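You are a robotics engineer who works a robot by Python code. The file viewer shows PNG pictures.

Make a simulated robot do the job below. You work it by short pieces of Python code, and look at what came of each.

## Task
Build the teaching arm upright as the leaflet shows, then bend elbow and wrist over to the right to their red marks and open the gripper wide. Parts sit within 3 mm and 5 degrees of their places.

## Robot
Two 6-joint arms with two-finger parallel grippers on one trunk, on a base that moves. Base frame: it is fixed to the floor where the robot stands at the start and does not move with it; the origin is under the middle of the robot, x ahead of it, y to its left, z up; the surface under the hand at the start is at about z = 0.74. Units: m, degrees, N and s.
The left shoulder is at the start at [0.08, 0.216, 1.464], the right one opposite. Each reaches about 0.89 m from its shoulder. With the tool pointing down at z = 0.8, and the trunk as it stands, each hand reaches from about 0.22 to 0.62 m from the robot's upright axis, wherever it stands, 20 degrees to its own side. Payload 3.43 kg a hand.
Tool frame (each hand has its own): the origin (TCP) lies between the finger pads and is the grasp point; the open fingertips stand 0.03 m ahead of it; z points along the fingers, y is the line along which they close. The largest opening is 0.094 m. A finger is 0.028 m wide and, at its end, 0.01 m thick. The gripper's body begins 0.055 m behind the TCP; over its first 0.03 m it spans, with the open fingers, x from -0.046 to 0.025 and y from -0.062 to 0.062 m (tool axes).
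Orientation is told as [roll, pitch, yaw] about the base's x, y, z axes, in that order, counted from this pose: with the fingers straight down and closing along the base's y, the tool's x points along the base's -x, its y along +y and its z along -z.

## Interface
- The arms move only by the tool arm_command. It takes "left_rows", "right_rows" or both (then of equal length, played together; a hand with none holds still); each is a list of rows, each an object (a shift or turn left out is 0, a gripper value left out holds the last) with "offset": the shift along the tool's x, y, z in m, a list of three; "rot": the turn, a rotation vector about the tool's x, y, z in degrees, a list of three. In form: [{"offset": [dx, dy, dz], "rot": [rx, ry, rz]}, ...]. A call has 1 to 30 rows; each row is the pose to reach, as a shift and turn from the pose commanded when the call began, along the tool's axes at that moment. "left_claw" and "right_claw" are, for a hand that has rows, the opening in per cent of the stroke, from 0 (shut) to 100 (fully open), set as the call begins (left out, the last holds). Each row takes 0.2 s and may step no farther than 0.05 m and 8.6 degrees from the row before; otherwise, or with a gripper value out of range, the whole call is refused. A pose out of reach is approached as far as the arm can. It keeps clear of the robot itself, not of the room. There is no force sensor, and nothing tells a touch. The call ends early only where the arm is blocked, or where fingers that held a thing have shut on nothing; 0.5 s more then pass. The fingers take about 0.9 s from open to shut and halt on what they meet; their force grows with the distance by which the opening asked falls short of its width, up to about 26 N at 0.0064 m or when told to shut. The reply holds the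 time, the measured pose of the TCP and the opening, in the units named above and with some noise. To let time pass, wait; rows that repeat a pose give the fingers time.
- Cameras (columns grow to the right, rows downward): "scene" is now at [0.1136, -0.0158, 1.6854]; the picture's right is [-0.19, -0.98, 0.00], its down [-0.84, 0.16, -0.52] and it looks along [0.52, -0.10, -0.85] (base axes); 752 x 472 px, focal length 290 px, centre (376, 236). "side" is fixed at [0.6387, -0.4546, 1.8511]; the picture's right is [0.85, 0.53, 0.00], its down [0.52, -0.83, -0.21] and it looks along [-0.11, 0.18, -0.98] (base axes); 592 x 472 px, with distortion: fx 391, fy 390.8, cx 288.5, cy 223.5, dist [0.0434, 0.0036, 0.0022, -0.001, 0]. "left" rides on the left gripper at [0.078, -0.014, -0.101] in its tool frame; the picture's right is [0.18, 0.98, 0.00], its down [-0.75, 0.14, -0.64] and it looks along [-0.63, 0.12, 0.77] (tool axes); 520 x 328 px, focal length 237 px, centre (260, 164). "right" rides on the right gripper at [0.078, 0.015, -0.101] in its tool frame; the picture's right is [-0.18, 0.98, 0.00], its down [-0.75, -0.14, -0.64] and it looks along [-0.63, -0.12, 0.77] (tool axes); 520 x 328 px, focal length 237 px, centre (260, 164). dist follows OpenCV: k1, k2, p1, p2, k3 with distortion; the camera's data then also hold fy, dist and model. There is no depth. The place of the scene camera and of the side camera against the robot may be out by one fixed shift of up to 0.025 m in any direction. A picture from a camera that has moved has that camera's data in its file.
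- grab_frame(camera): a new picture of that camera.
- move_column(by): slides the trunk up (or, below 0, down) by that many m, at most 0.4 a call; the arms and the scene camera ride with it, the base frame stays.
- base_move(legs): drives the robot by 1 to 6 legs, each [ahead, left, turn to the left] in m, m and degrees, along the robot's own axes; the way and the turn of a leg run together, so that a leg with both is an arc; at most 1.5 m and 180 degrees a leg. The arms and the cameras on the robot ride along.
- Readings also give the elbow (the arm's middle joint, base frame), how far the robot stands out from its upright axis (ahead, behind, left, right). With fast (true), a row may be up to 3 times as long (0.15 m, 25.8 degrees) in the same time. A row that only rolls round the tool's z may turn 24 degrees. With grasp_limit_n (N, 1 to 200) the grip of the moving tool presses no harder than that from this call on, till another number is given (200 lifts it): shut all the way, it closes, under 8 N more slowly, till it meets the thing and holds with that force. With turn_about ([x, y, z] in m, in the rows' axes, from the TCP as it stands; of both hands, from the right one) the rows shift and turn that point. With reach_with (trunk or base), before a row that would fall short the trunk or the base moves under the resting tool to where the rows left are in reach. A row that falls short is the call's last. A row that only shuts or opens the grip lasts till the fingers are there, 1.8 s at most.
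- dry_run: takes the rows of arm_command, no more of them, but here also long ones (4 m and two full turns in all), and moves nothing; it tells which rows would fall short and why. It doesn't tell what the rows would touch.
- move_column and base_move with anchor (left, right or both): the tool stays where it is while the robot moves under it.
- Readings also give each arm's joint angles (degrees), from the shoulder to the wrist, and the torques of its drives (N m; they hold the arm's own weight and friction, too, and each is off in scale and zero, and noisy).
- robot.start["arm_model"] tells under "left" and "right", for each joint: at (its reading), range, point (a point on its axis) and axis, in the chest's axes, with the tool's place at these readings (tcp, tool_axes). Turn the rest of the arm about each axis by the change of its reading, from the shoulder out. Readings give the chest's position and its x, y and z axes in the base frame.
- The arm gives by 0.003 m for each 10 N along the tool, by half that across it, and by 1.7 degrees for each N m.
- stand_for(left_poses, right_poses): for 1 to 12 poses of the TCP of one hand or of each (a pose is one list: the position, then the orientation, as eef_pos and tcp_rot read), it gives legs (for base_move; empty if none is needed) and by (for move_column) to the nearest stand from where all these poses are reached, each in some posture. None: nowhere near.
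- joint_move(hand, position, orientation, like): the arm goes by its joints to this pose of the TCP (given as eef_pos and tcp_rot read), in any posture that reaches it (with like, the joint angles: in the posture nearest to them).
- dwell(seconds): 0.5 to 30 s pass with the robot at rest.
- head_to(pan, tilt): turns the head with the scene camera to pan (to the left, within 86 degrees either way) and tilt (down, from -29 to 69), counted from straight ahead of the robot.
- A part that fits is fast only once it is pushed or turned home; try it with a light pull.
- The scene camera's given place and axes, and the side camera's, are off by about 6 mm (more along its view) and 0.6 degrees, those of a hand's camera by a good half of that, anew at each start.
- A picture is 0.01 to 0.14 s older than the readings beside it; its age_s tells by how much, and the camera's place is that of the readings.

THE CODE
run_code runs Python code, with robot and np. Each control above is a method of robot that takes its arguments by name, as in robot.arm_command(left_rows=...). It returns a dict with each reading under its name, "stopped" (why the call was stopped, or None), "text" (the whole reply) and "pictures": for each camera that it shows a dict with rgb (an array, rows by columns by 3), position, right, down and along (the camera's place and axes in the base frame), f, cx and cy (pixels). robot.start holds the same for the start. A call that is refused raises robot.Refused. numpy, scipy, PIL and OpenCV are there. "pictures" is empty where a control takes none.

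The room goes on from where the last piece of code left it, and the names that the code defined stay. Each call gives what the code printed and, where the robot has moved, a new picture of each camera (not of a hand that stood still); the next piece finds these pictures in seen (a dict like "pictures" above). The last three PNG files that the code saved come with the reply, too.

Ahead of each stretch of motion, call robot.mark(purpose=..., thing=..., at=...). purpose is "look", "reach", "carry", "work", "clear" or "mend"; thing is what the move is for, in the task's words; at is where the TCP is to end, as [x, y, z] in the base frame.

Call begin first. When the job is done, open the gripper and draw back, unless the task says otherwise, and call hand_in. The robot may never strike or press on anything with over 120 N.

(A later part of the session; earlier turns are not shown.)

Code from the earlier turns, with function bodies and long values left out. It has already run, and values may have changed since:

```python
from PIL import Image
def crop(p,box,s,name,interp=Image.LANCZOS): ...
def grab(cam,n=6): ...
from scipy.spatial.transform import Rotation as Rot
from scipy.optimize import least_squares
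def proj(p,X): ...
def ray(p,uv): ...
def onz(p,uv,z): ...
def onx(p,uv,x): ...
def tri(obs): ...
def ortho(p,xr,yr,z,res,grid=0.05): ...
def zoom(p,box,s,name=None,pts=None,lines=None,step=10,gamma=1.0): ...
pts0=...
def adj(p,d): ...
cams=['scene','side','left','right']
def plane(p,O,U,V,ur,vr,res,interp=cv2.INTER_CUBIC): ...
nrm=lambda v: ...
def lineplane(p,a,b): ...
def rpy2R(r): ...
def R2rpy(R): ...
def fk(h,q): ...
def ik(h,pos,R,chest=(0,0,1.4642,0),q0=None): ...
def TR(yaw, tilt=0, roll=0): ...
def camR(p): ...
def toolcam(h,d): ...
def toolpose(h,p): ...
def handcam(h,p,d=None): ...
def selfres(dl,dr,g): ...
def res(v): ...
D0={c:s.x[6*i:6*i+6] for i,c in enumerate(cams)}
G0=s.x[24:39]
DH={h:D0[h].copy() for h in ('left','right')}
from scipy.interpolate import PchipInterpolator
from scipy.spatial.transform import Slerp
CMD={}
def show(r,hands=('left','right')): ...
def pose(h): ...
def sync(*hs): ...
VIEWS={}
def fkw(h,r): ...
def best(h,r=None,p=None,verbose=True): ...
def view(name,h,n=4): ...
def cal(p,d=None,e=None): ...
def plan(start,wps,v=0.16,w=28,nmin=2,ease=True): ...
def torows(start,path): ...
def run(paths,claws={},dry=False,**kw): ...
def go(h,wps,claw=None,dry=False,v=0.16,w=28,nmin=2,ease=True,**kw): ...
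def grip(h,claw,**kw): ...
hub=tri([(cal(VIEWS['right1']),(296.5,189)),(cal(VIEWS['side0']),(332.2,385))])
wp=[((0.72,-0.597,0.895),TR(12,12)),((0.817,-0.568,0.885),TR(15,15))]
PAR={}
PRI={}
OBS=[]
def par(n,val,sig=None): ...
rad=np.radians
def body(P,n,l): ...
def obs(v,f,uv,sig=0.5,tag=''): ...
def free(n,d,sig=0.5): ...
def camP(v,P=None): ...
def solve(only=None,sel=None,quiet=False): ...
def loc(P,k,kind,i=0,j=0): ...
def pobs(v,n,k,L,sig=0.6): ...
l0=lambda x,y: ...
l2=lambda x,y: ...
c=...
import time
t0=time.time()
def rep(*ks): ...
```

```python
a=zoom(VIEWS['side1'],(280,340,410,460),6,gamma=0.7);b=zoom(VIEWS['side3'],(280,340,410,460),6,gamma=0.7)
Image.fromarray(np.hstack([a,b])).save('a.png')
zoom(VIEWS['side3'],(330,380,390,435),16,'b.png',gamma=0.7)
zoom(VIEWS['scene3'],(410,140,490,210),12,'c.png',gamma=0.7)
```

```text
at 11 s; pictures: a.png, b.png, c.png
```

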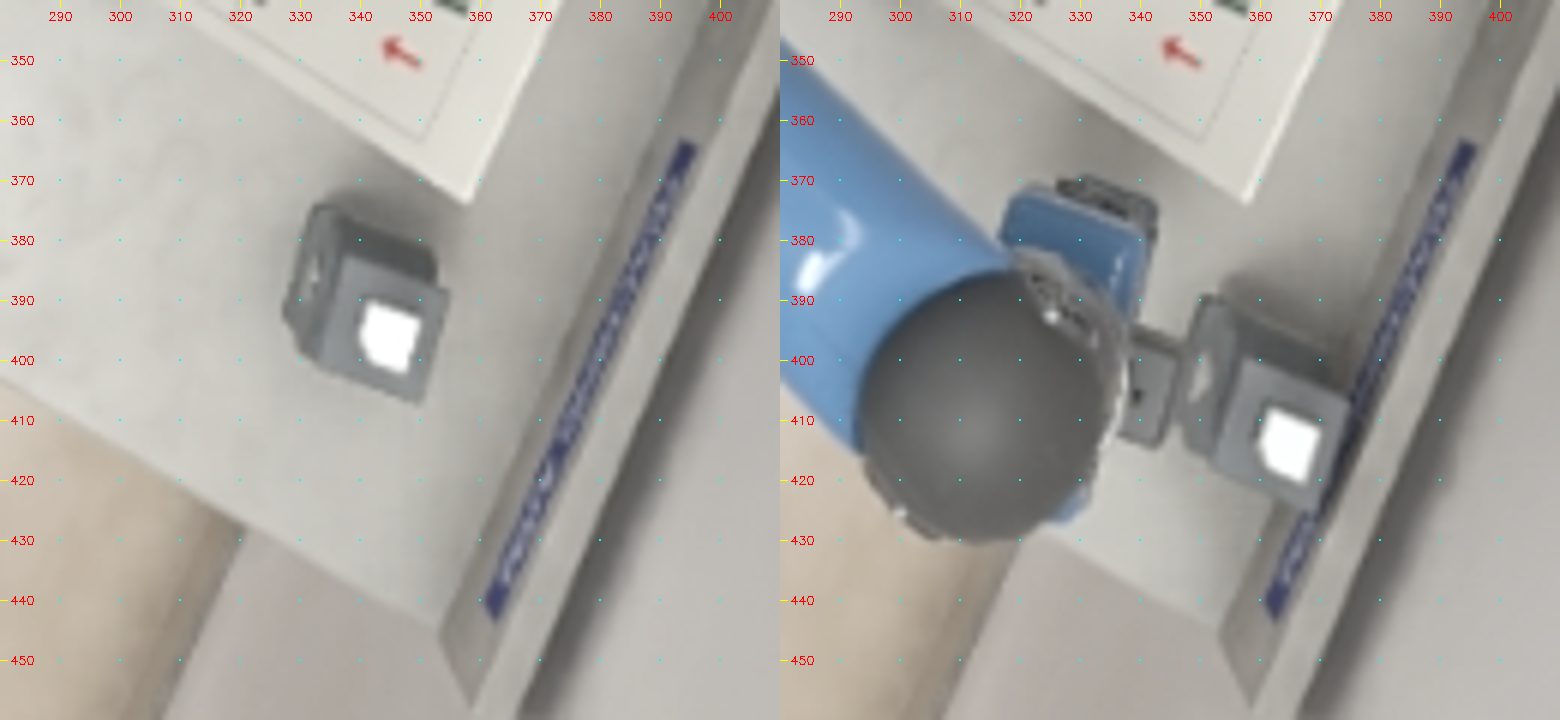

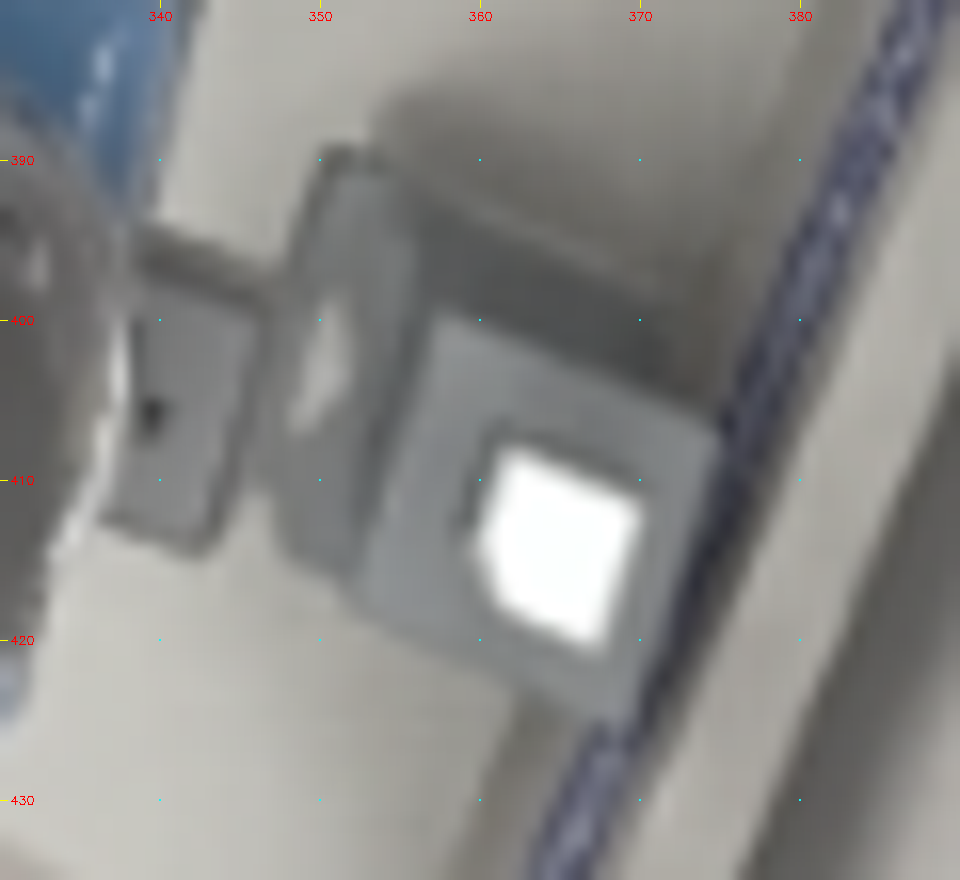

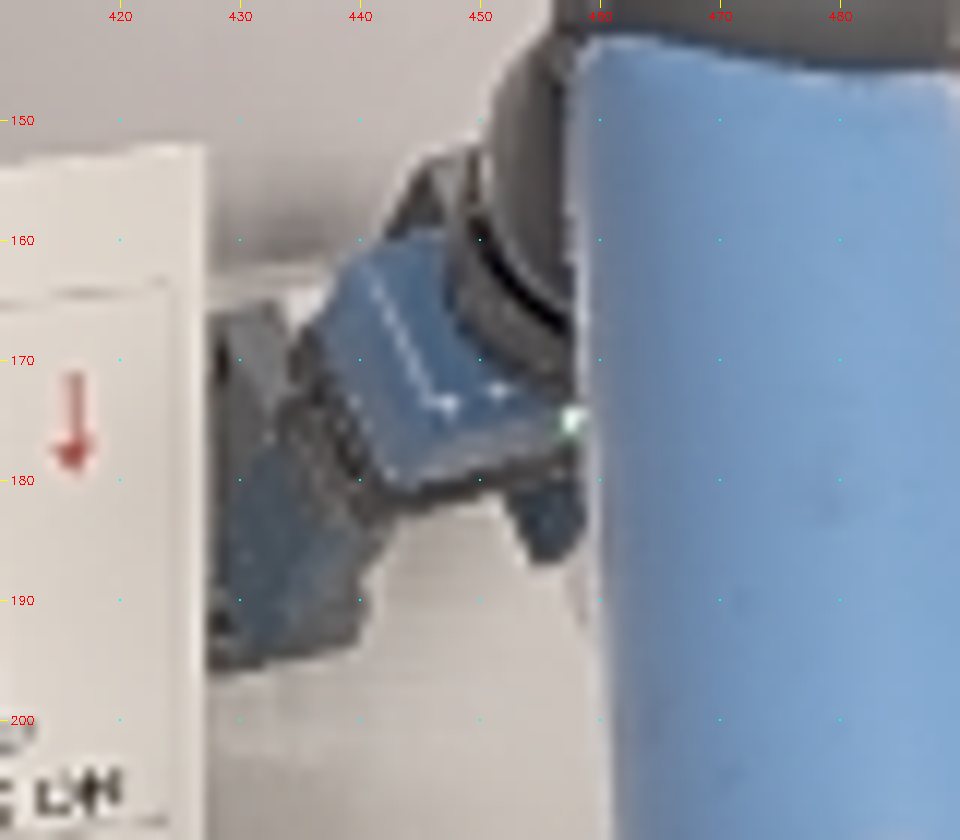

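```python
OBS[:]=[o for o in OBS if o[0]!='right3'];PAR['e_right3'][:]=0
par('G2',[0.912,-0.572,rad(12)])
pobs('right3','G2','G',[('fl',-1,-1,(229,175)),('fl',-1,1,(279.5,170.5)),('fl',1,-1,(238,198.5)),('fl',1,1,(280.3,194.3)),('hub',0,0,(251.7,123.7)),('bot',-1,-1,(229.3,96)),('bot',-1,1,(273,91)),('peg',0,0,(257.5,200.6))])
pobs('side3','G2','G',[('fl',-1,1,(357.2,399.4)),('fl',1,1,(375.3,406.5)),('fl',1,-1,(369.5,425.8)),('fl',-1,-1,(351.8,418.6)),('peg',0,0,(364.7,414.0))],0.4)
solve()
rep('c_scene','c_side','c_left','c_right','zt','plate','dplate','G','G2','dG','O','dO','B','dB','e_right3')
c=camP('right3')
for uv in [(212,133),(226,132),(282,130),(322,128)]: print('board foot',onz(c,uv,0.74))
xb=onz(c,(282,130),0.74)[0]
print('board top',onx(c,(285,187),xb), 'leaflet foot corner',onz(c,(327,81),0.743))
ch=(0.1155,-0.2907,1.339,5)
for tilt in (15,20,25,30,35):
    print(tilt,ik('right',(PAR['G2'][0],PAR['G2'][1],0.84),TR(12,tilt),ch)[:2])
```

```text
rms 0.5136254212826017
c_scene [ 0.0083 -0.007  -0.0133 -0.0875  0.0632  0.5272]
c_side [-0.005  -0.0059 -0.0022 -0.0147 -0.0069  0.2497]
c_left [ 0.0019 -0.0004 -0.0037  0.0606  0.0593  0.1432]
c_right [ 0.0004 -0.0019  0.0039  0.2355  0.0533  0.2692]
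zt [0.7386]
plate [ 0.5344 -0.1731  5.2667  0.7442]
dplate [0.0646 0.0363]
G [ 0.8517 -0.5578 14.9209]
G2 [ 0.9095 -0.5654 10.9819]
dG [0.022  0.1047 0.1203 0.0244 0.0248 0.0477]
O [  0.6296   0.1753 -10.4166]
dO [0.0185 0.1069 0.1231 0.0204 0.0216 0.0448]
B [  0.7029   0.1041 -71.561 ]
dB [0.0155 0.0767 0.092  0.0179 0.0183 0.0404]
e_right3 [-0.      0.     -0.0001  0.0011  0.0024  0.0073]
board foot [ 0.9498 -0.6184  0.74  ]
board foot [ 0.9472 -0.6     0.74  ]
board foot [ 0.9409 -0.5266  0.74  ]
board foot [ 0.9354 -0.4741  0.74  ]
board top [ 0.9409 -0.5316  0.8265] leaflet foot corner [ 0.8626 -0.4909  0.743 ]
15 (array([ 11.8,  58.3,   0. ,  12.5,   5.6, -51.6, -21.3]), 23.3)
20 (array([ 12.3,  57.7,   0. ,  12.5,   8.2, -48.4, -23.3]), 14.6)
25 (array([ 12.8,  56.9,   0. ,  12.5,  11.4, -45. , -26. ]), 6.4)
30 (array([ 13.4,  52.7,   0. ,  19.7,  14.3, -44.9, -28.1]), 0.0)
35 (array([ 13.9,  46. ,   0. ,  31.2,  16.8, -45.3, -29.4]), 0.0)
at 11 s; pictures: none, as the robot has not moved
```

```python
def chk(ch,L):
    print(ch)
    for n,h,p,R in L:
        q,e,pp=ik(h,p,R,ch);print('  ',n,q,e,'elbow',np.round(pp[3],2))
for ch in [(0.14,-0.29,1.339,12),(0.14,-0.29,1.339,10)]:
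  for tl in (15,20):
    chk(ch,[('grey','right',(0.9095,-0.5654,0.84),TR(11,tl)),('grey hover','right',(0.534,-0.173,0.92),TR(5,tl)),('mid','right',(0.58,-0.52,0.92),TR(8,tl)),('mid2','right',(0.56,-0.35,0.92),TR(8,tl)),
     ('orange','left',(0.63,0.175,0.84),TR(-10,tl)),('orange hover','left',(0.534,-0.173,1.02),TR(5,tl)),('blue','left',(0.703,0.104,0.815),TR(-71.5,tl)),('left now','left',CMD['left'][0],CMD['left'][1])])
```

```text
(0.14, -0.29, 1.339, 12)
   grey [ 20.7  47.8   0.   33.3   5.4 -67.1 -21.2] 0.0 elbow [ 0.55 -0.53  1.12]
   grey hover [ -42.6    7.8    0.   113.4  -12.2 -110.9   44.2] 0.0 elbow [ 0.31 -0.41  0.99]
   mid [  21.2   -8.7    0.   131.8    4.6 -108.7  -15.2] 0.0 elbow [ 0.25 -0.48  0.98]
   mid2 [ -15.4   -7.4    0.   130.6   -5.2 -109.    17.1] 0.0 elbow [ 0.25 -0.49  0.98]
   orange [ 19.4  19.4   0.   82.3   9.8 -90.3 -40.3] 0.0 elbow [0.31 0.02 1.01]
   orange hover [ -32.8    3.7    0.   134.5   -8.  -115.    20.5] 32.1 elbow [ 0.23 -0.08  0.98]
   blue [ 10.9  35.7   0.   51.2  15.  -88.2 -95. ] 0.0 elbow [0.4  0.03 1.07]
   left now [  13.9   25.     0.    86.7    0.2 -111.7  -25.7] 0.0 elbow [0.34 0.02 1.03]
(0.14, -0.29, 1.339, 12)
   grey [ 21.3  42.6   0.   42.3   7.4 -66.3 -22.2] 0.0 elbow [ 0.53 -0.53  1.1 ]
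   grey hover [ -44.6    5.8    0.   114.8  -16.3 -107.3   44.9] 0.0 elbow [ 0.3  -0.42  0.98]
   mid [  22.4  -11.7    0.   133.5    6.3 -102.7  -16. ] 0.0 elbow [ 0.23 -0.48  0.98]
   mid2 [ -16.7  -10.5    0.   132.4   -7.1 -103.    17.9] 0.0 elbow [ 0.24 -0.5   0.98]
   orange [ 20.8  17.2   0.   84.5  13.4 -86.9 -41.7] 0.0 elbow [0.29 0.01 1.  ]
   orange hover [ -34.     3.7    0.   135.4  -10.6 -115.    20.2] 19.6 elbow [ 0.23 -0.09  0.98]
   blue [ 12.6  36.4   0.   49.1  19.9 -87.9 -97.3] 0.0 elbow [0.4  0.04 1.07]
   left now [  13.9   25.     0.    86.7    0.2 -111.7  -25.7] 0.0 elbow [0.34 0.02 1.03]
(0.14, -0.29, 1.339, 10)
   grey [ 18.2  50.9   0.   27.2   5.4 -64.1 -21. ] 0.0 elbow [ 0.56 -0.53  1.14]
   grey hover [ -44.1    8.9    0.   112.   -12.  -110.5   43.8] 0.0 elbow [ 0.31 -0.41  0.99]
   mid [  18.1   -7.7    0.   130.9    4.4 -108.7  -14.2] 0.0 elbow [ 0.24 -0.49  0.98]
   mid2 [ -17.5   -6.2    0.   129.4   -5.2 -109.    17.2] 0.0 elbow [ 0.25 -0.49  0.97]
   orange [ 22.   18.4   0.   83.8  10.  -90.9 -40.9] 0.0 elbow [0.31 0.02 1.01]
   orange hover [ -31.     2.4    0.   136.    -8.1 -115.    20.7] 32.8 elbow [ 0.23 -0.08  0.98]
   blue [ 13.3  34.1   0.   54.1  14.9 -89.5 -95.1] 0.0 elbow [0.4  0.03 1.06]
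   left now [  16.4   24.     0.    88.4    0.2 -112.3  -26.2] 0.0 elbow [0.34 0.02 1.02]
(0.14, -0.29, 1.339, 10)
   grey [ 18.8  44.6   0.   38.5   7.4 -64.4 -21.9] 0.0 elbow [ 0.53 -0.53  1.11]
   grey hover [ -46.1    6.9    0.   113.5  -16.1 -106.9   44.5] 0.0 elbow [ 0.3  -0.42  0.98]
   mid [  19.2  -10.7    0.   132.6    6.  -102.7  -14.9] 0.0 elbow [ 0.23 -0.48  0.98]
   mid2 [ -18.8   -9.2    0.   131.2   -7.1 -103.2   18. ] 0.0 elbow [ 0.24 -0.5   0.98]
   orange [ 23.4  16.3   0.   85.9  13.6 -87.5 -42.3] 0.0 elbow [0.3  0.01 1.  ]
   orange hover [ -32.4    2.4    0.   136.9  -10.7 -115.    20.4] 20.3 elbow [ 0.23 -0.08  0.98]
   blue [ 15.1  34.7   0.   52.   19.9 -89.2 -97.3] 0.0 elbow [0.4  0.04 1.06]
   left now [  16.4   24.     0.    88.4    0.2 -112.3  -26.2] 0.0 elbow [0.34 0.02 1.02]
at 11 s; pictures: none, as the robot has not moved
```

```python
robot.mark(purpose='reach',thing='grey shoulder part of the teaching arm',at=[0.9095,-0.5654,0.84])
r=robot.base_move(legs=[[0.025,-0.003,7.0]],anchor='both');show(r)
c=view('right4','right');view('left4','left');view('side4','side')
print(CMD['right'][0],CMD['left'][0])
def wire(P,n,k):
    L=[]
    for kind in ('fl','bot'):
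        L.append([body(P,n,loc(P,k,kind,i,j)) for i,j in [(-1,-1),(-1,1),(1,1),(1,-1),(-1,-1)]])
    return np.array(L),np.array([body(P,n,loc(P,k,'hub')),body(P,n,loc(P,k,'peg'))])
def over(c,n,k,box,s,name,gamma=0.6):
    L,pp=wire(PAR,n,k);return zoom(c,box,s,name,pts=proj(c,pp),lines=proj(c,L),gamma=gamma)
over(c,'G2','G',(200,60,340,220),6,'a.png');
```

```text
t 13.1 stopped None chest [0.1398, -0.2901, 1.3401] [0.1408, -0.2932, 12.3]
left [0.618, 0.152, 0.9063] [0.1, 0.1, 0.3] open 0.0938 q [13.6, 24.8, 0.0, 87.1, 0.0, -111.9, -25.3] tq [-0.19, 11.09, 0.34, 3.6, 0.17, 0.19, -0.05]
right [0.8146, -0.5694, 0.8822] [0.0, -15.2, 14.8] open 0.0711 q [23.2, 26.6, 0.0, 78.9, 6.6, -91.9, -25.0] tq [-0.05, 17.37, -0.07, 7.16, 0.16, 0.18, -0.09]
right cam [ 0.8152 -0.5714  0.8827] eef [ 0.8146 -0.5694  0.8822] fk [ 0.8155 -0.5709  0.8845] rot [  0.04 -15.13  14.73]
left cam [0.6177 0.1512 0.9044] eef [0.618  0.152  0.9063] fk [0.6194 0.1503 0.9064] rot [ 0.04 -0.01  0.27]
[ 0.817 -0.568  0.885] [0.6194 0.1532 0.9049]
at 13 s; pictures: scene, side, a.png
```

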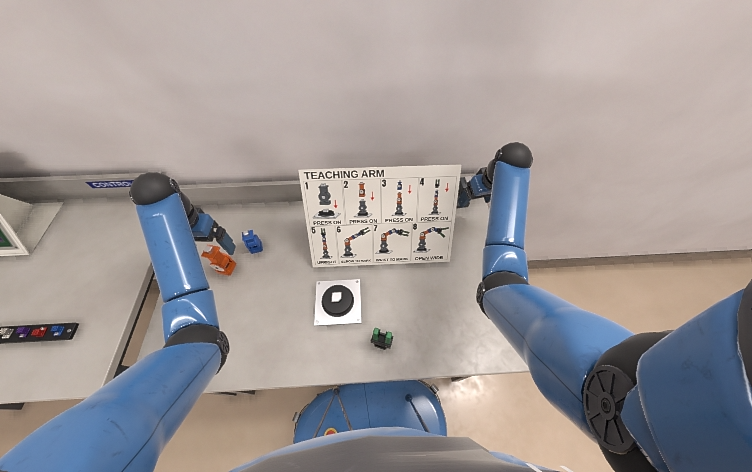

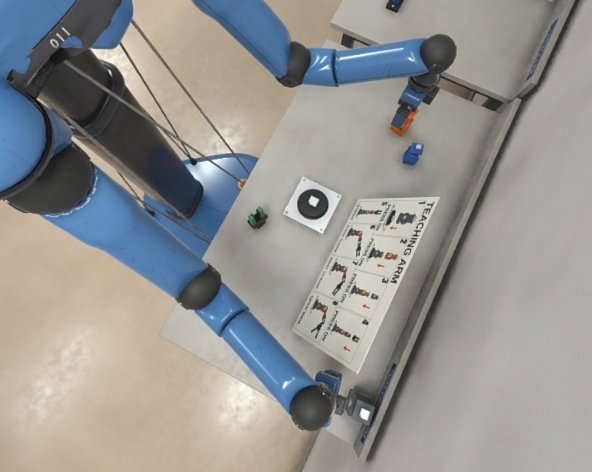

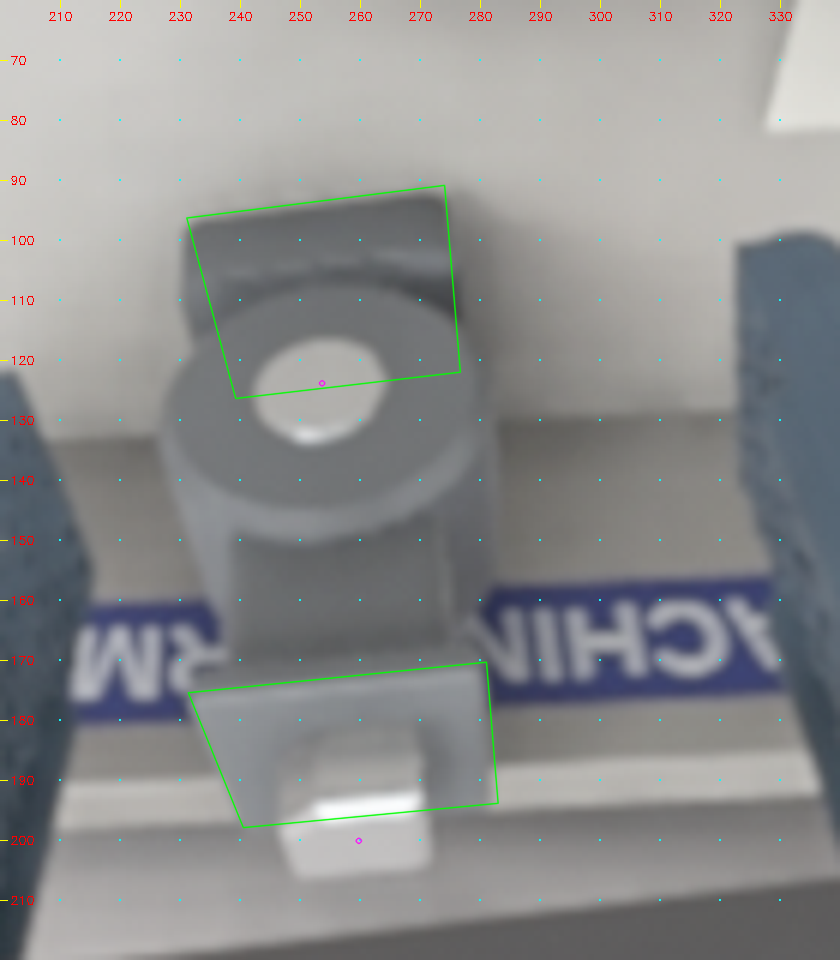

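```python
CMD['left']=VIEWS['left4']['T'];CMD['right']=VIEWS['right4']['T']
g=PAR['G2']
wp=[((0.885,-0.570,0.868),TR(11,15)),((g[0],g[1],0.8425),TR(11,15))]
r=go('right',wp,v=0.1)
c=view('right5','right')
over(c,'G2','G',(190,0,350,190),6,'a.png');
```

```text
t 15.1 stopped None chest [0.14, -0.2895, 1.3377] [0.1408, -0.2932, 12.3]
right [0.9091, -0.5635, 0.8412] [0.1, -15.2, 11.2] open 0.0711 q [20.6, 47.6, 0.0, 34.1, 5.7, -67.5, -21.4] tq [0.39, 21.19, -0.04, 7.41, 0.12, 0.06, -0.08]
right best [ 0.9095 -0.5639  0.841 ] [  0.12 -15.2   11.16] minus cmd mm [-0.   1.5 -1.5] deg [ 0.15 -0.17  0.2 ]
right cam [ 0.9096 -0.5641  0.8412] eef [ 0.9091 -0.5635  0.8412] fk [ 0.9097 -0.5642  0.8407] rot [  0.12 -15.2   11.16]
at 15 s; pictures: scene, right, side, a.png
```

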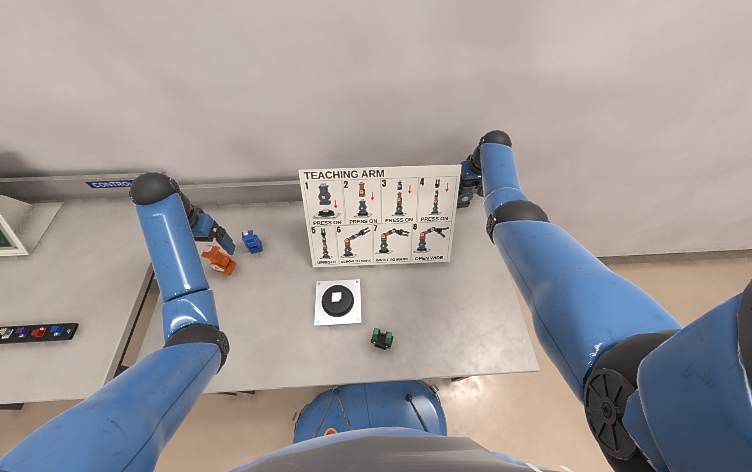

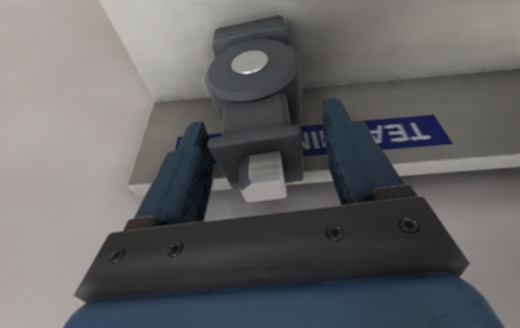

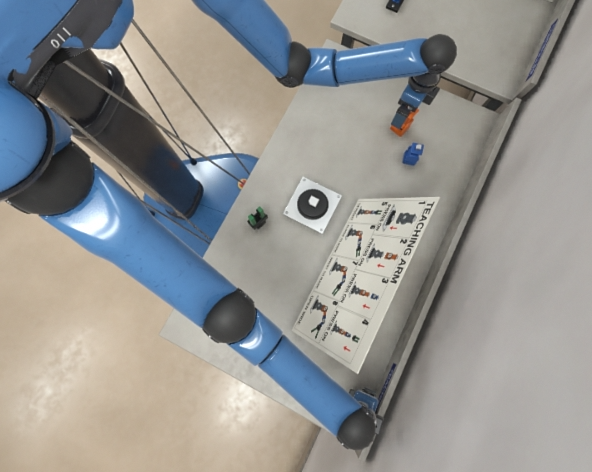

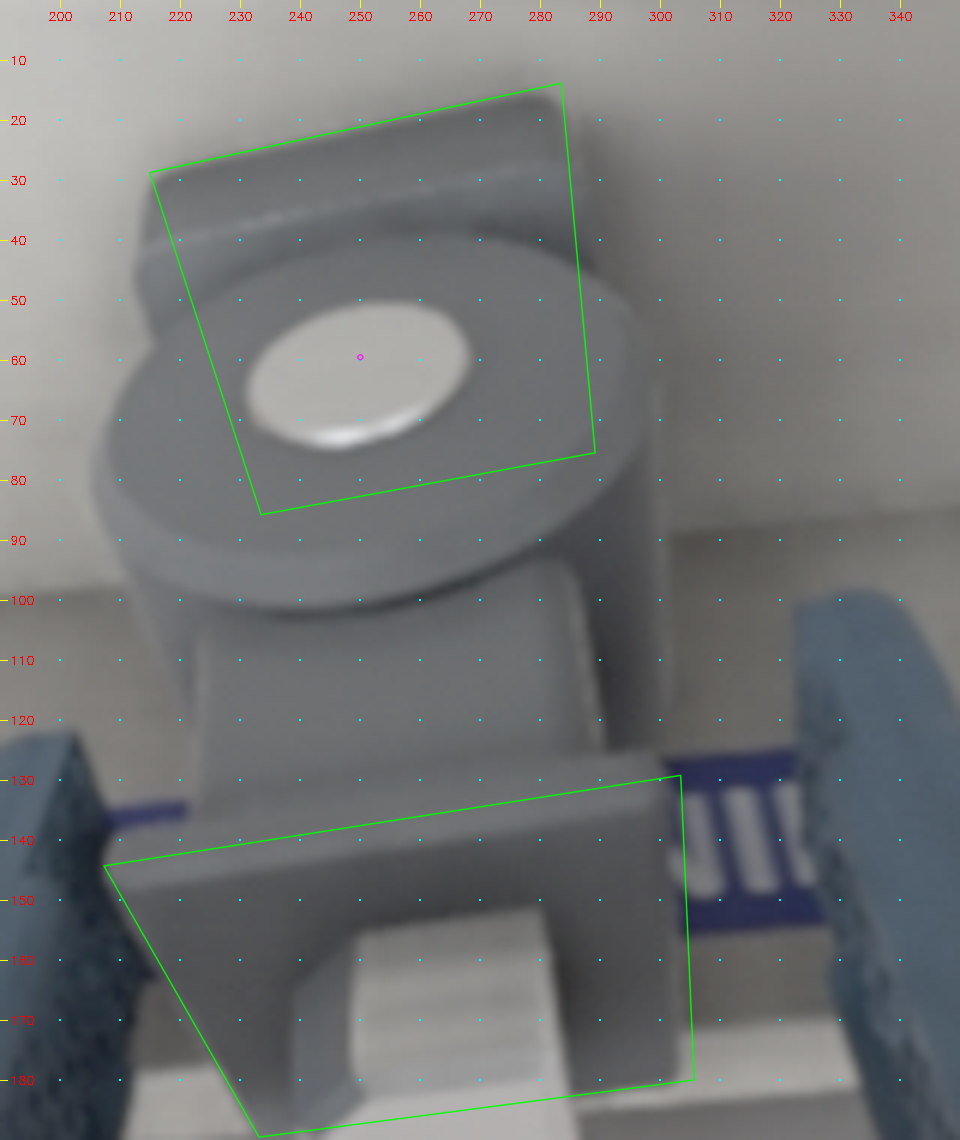

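```python
pobs('right5','G2','G',[('fl',-1,-1,(208,147)),('fl',-1,1,(301.5,132.3)),('fl',1,1,(303.5,180.5)),('hub',0,0,(249.7,62.0)),('bot',-1,-1,(214.8,29.5)),('bot',-1,1,(283.5,14.5))])
solve()
rep('c_right','zt','plate','dplate','G2','dG','e_right5')
t,R=VIEWS['right5']['T'];g=PAR['G2']
print('flange centre in tool',R.T@(body(PAR,'G2',(0,0,PAR['dG'][1]))-t-PAR['e_right5'][:3]))
dy=(R.T@(body(PAR,'G2',(0,0,PAR['dG'][1]))-t-PAR['e_right5'][:3]))[1]
r=run({'right':[(CMD['right'][0]+R[:,1]*dy,CMD['right'][1])]*4},{'right':0})
c=view('right6','right')
over(c,'G2','G',(180,0,350,215),5,'a.png');
```

```text
rms 0.5363725441105508
c_right [ 0.0006 -0.0018  0.0039  0.2668 -0.0605  0.2953]
zt [0.7377]
plate [ 0.5351 -0.1732  5.2689  0.744 ]
dplate [0.0647 0.0363]
G2 [ 0.9109 -0.5656 10.8705]
dG [0.0218 0.1054 0.121  0.0247 0.0242 0.0474]
e_right5 [-0.0002  0.0002 -0.     -0.0026 -0.0148  0.0013]
flange centre in tool [-0.0018 -0.0021 -0.0017]
t 17.0 stopped None chest [0.1403, -0.2896, 1.3377] [0.1409, -0.2932, 12.3]
right [0.9094, -0.5653, 0.842] [0.1, -15.0, 11.4] open 0.0479 q [20.8, 47.9, 0.0, 33.7, 5.7, -67.6, -21.7] tq [0.41, 22.44, 0.03, 7.46, 0.16, 0.21, -0.09]
right best [ 0.9098 -0.5663  0.8413] [  0.15 -15.01  11.25] minus cmd mm [-0.1  1.2 -1.2] deg [0.14 0.01 0.29]
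right cam [ 0.91   -0.5672  0.8406] eef [ 0.9094 -0.5653  0.842 ] fk [ 0.9099 -0.5664  0.8413] rot [  0.15 -15.01  11.25]
at 17 s; pictures: scene, right, side, a.png
```

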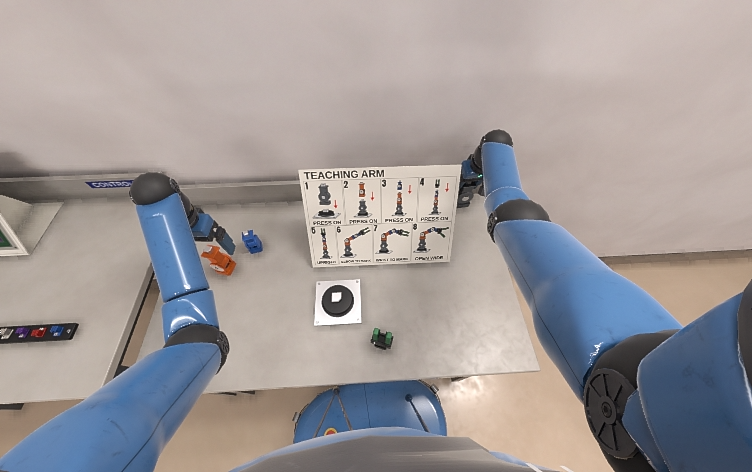

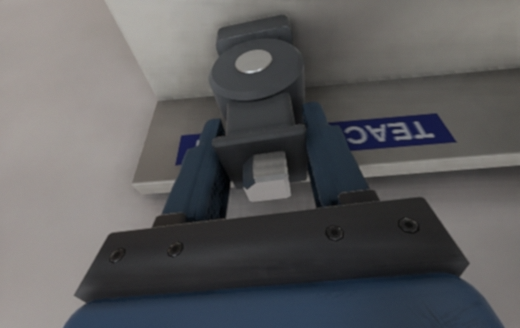

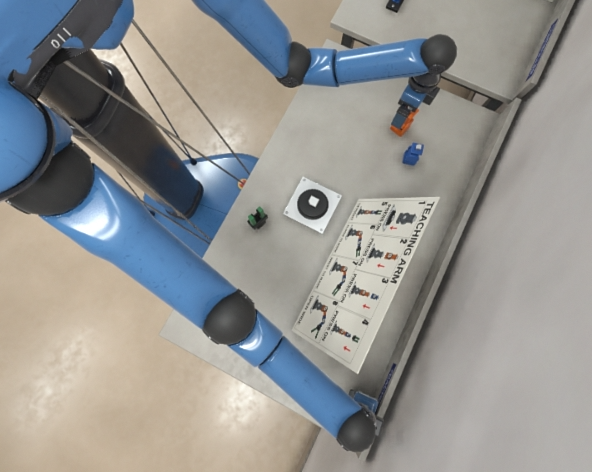

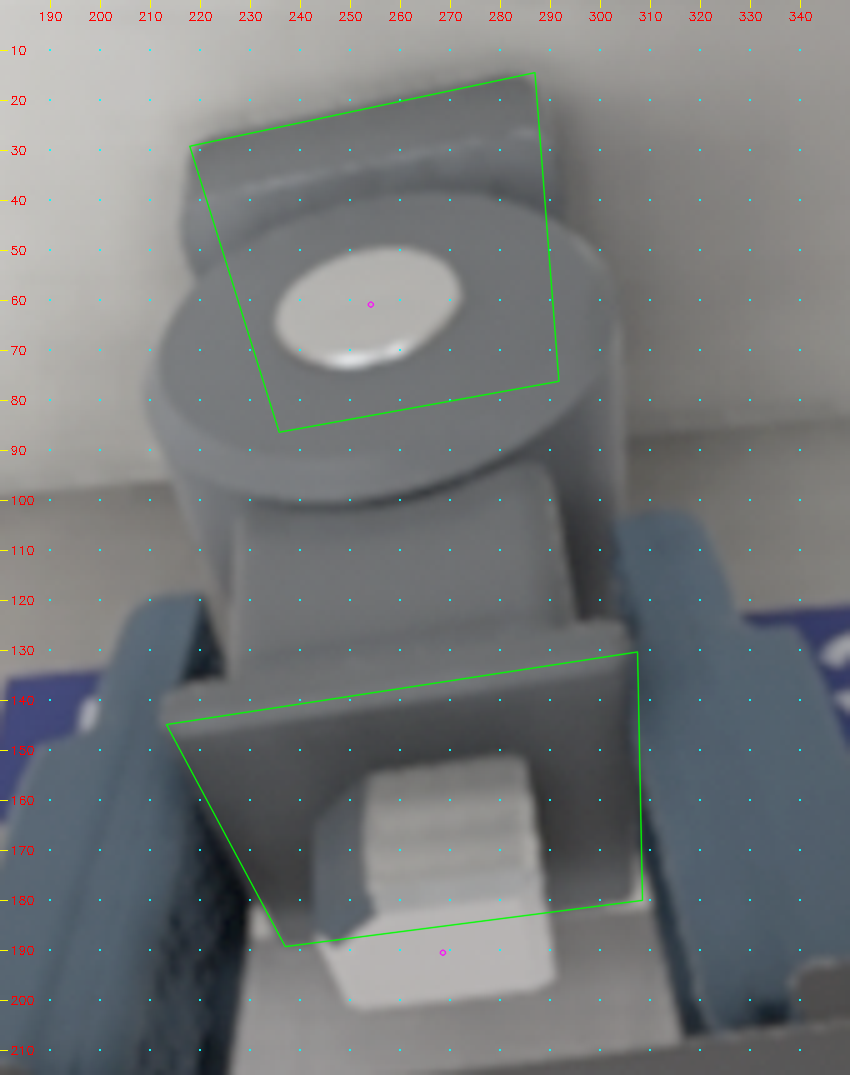

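```python
tc=toolcam('right',DH['right'])
print([onz(tc,uv,0.03) for uv in [(220,119),(303,105),(202.5,122),(322.5,100.5)]])
c=camP('right5');g=PAR['G2'];A=np.array([np.cos(g[2]),np.sin(g[2]),0]);Bv=np.array([-A[1],A[0],0])
a=plane(c,body(PAR,'G2',(-0.0235,0,0)),-Bv,(0,0,1),(-0.05,0.05),(0,0.13),0.0002);a=(255*(a/255)**0.55).astype(np.uint8)
b=plane(camP('right3'),body(PAR,'G2',(-0.0235,0,0)),-Bv,(0,0,1),(-0.05,0.05),(0,0.13),0.0002);b=(255*(b/255)**0.55).astype(np.uint8)
for im in (a,b): im[::50,::4]=(255,255,0);im[::4,::50]=(255,255,0)
Image.fromarray(np.hstack([a,b])).save('b.png')
zoom(grab('right',8),(190,90,340,220),8,'a.png',gamma=0.5);
```

```text
[array([ 0.0129, -0.0251,  0.03  ]), array([0.0127, 0.0249, 0.03  ]), array([ 0.0129, -0.0362,  0.03  ]), array([0.0135, 0.036 , 0.03  ])]
at 17 s; pictures: b.png, a.png
```

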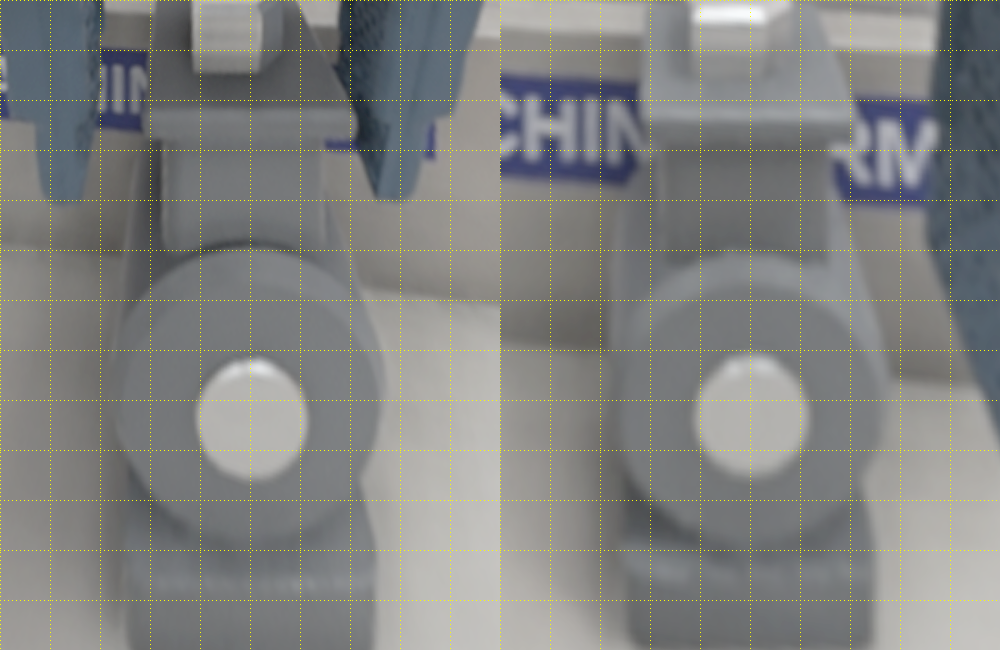

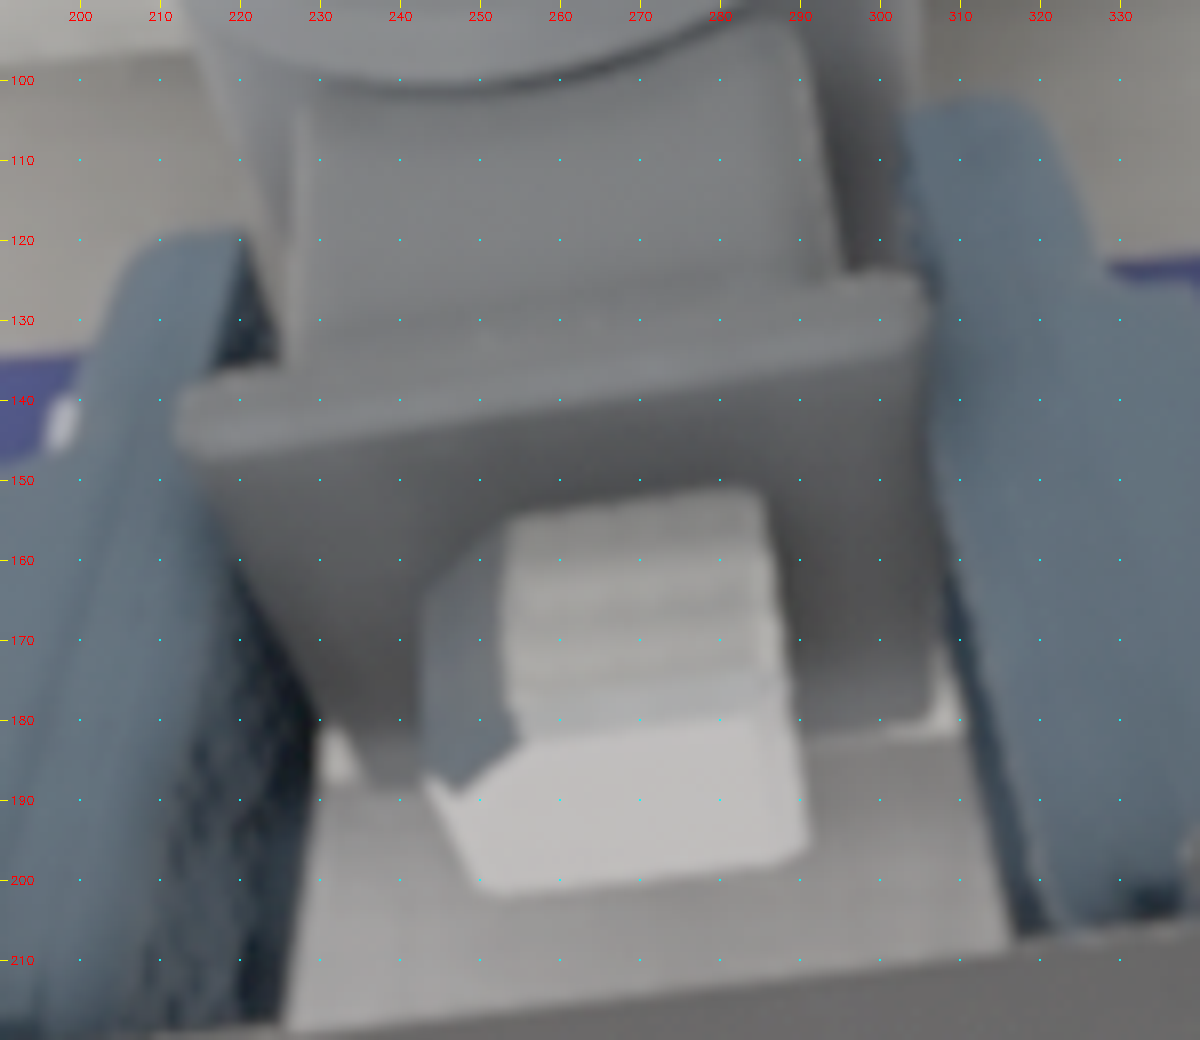

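```python
robot.mark(purpose='carry',thing='grey shoulder part of the teaching arm',at=[0.535,-0.173,0.868])
t=CMD['right'][0]
r=go('right',[(t+[-0.001,0,0.010],None),(t+[-0.025,-0.006,0.028],None)],v=0.06)
c=view('right7','right')
a=zoom(VIEWS['right6'],(180,0,350,215),4,gamma=0.6);b=zoom(c,(180,0,350,215),4,gamma=0.6)
Image.fromarray(np.hstack([a,b])).save('a.png')
```

```text
t 18.6 stopped None chest [0.1403, -0.2896, 1.3377] [0.1408, -0.2932, 12.3]
right [0.8855, -0.5735, 0.8709] [0.0, -15.0, 11.2] open 0.0479 q [21.9, 39.8, 0.0, 54.1, 5.6, -79.9, -21.5] tq [0.36, 21.38, -0.07, 7.77, 0.25, 0.26, -0.11]
right best [ 0.8859 -0.5741  0.8702] [  0.11 -15.03  11.16] minus cmd mm [ 1.  -0.6 -0.3] deg [ 0.11 -0.01  0.19]
right cam [ 0.8863 -0.5748  0.87  ] eef [ 0.8855 -0.5735  0.8709] fk [ 0.8858 -0.574   0.8698] rot [  0.11 -15.03  11.16]
at 19 s; pictures: scene, right, side, a.png
```

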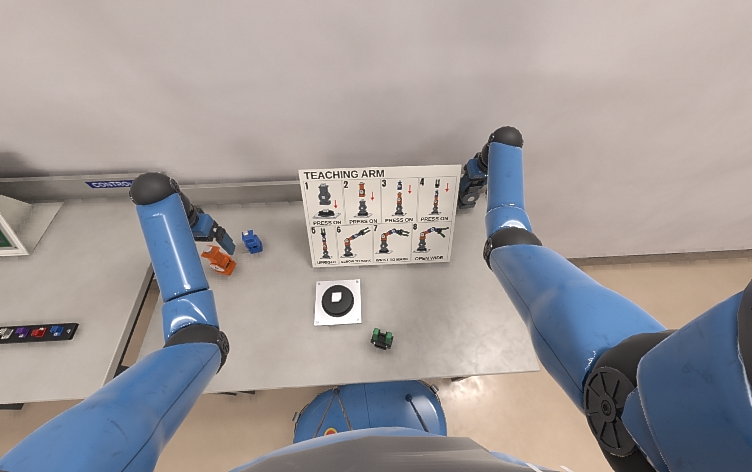

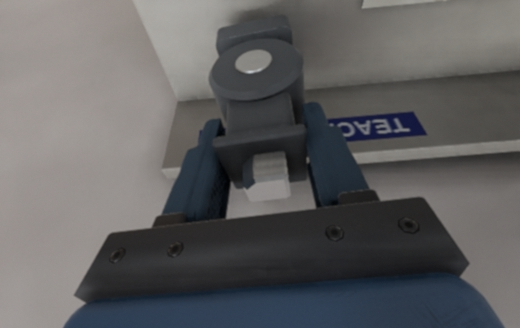

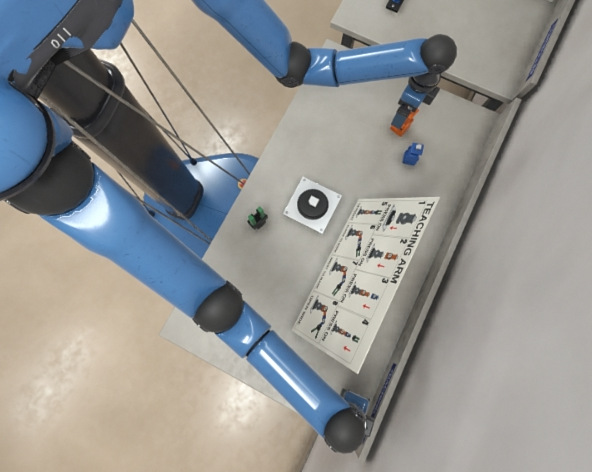

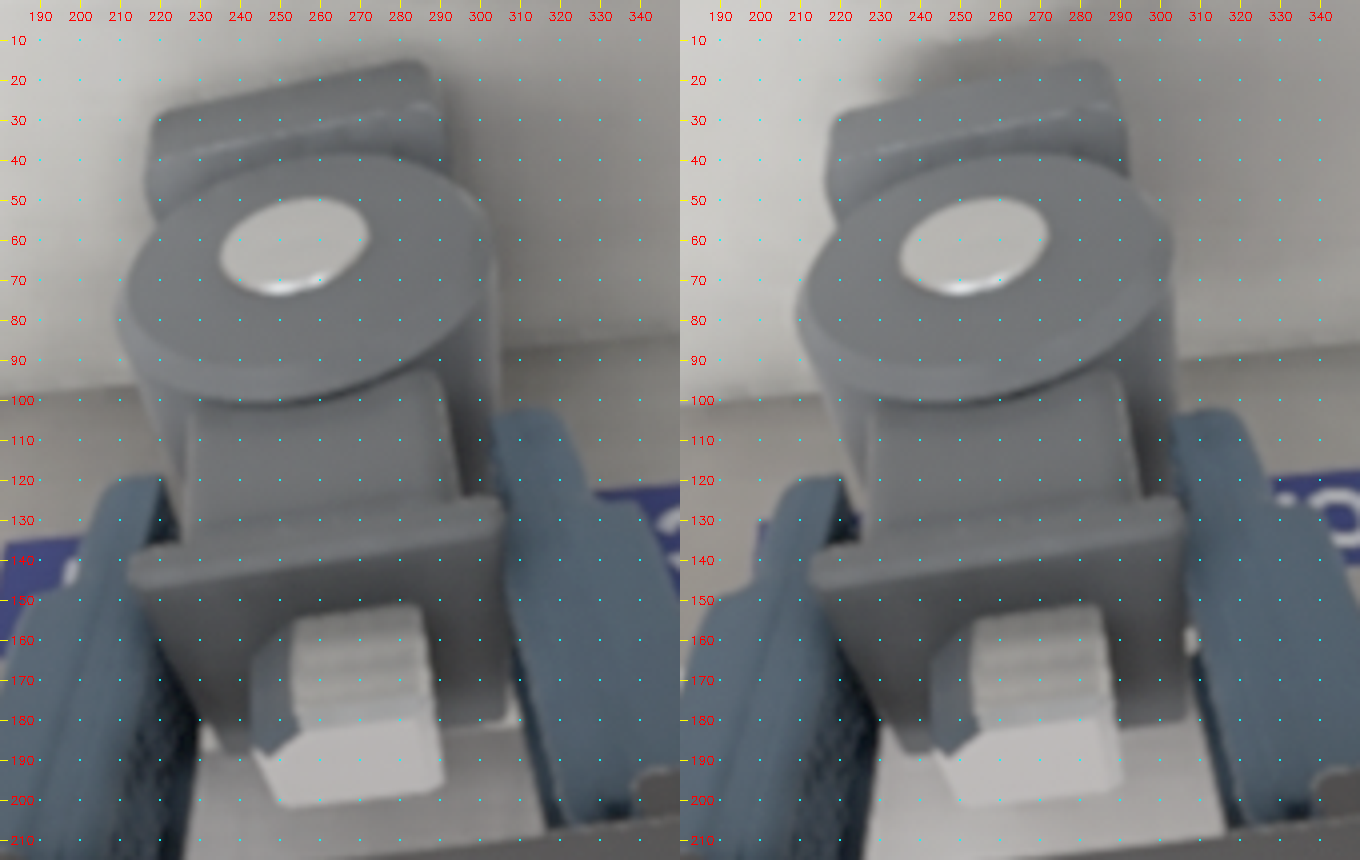

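```python
def simcam(h,t,R):
    p=dict(VIEWS[h+'0']);p['T']=(np.array(t,float),R);return cal(p)
tgt=(0.527,-0.232,0.905)
print(proj(simcam('right',tgt,TR(5.2,15)),body(PAR,'plate',(0,0,0.0363))))
wp=[((0.76,-0.597,0.89),TR(10,15)),((0.63,-0.585,0.90),TR(9,15)),((0.56,-0.47,0.905),TR(7,15)),(tgt,TR(5.2,15))]
r=go('right',wp,dry=True)
if 'every row' in r['text']:
    r=go('right',wp)
    c=view('right8','right');view('side8','side');view('scene8','scene')
    zoom(c,(180,0,440,215),5,'a.png',gamma=0.6,pts=proj(c,[body(PAR,'plate',(0,0,0.0363)),body(PAR,'plate',(0.0647,0.0647,0)),body(PAR,'plate',(0.0647,-0.0647,0))]));
```

```text
[326.6171  41.0616]
22 rows every row is in reach
t 23.9 stopped None chest [0.1401, -0.2893, 1.3377] [0.1408, -0.2932, 12.3]
right [0.5276, -0.2317, 0.9065] [-0.2, -14.6, 5.3] open 0.0479 q [-37.6, -0.4, 0.0, 120.6, -11.0, -109.3, 39.5] tq [0.57, 8.73, -0.06, 7.42, -0.18, 0.21, -0.13]
right best [ 0.5277 -0.2312  0.9053] [ -0.21 -14.76   5.33] minus cmd mm [0.7 0.8 0.3] deg [-0.22  0.22  0.08]
right cam [ 0.5283 -0.231   0.9046] eef [ 0.5276 -0.2317  0.9065] fk [ 0.5273 -0.2307  0.9047] rot [ -0.21 -14.76   5.33]
at 24 s; pictures: scene, right, side, a.png
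```

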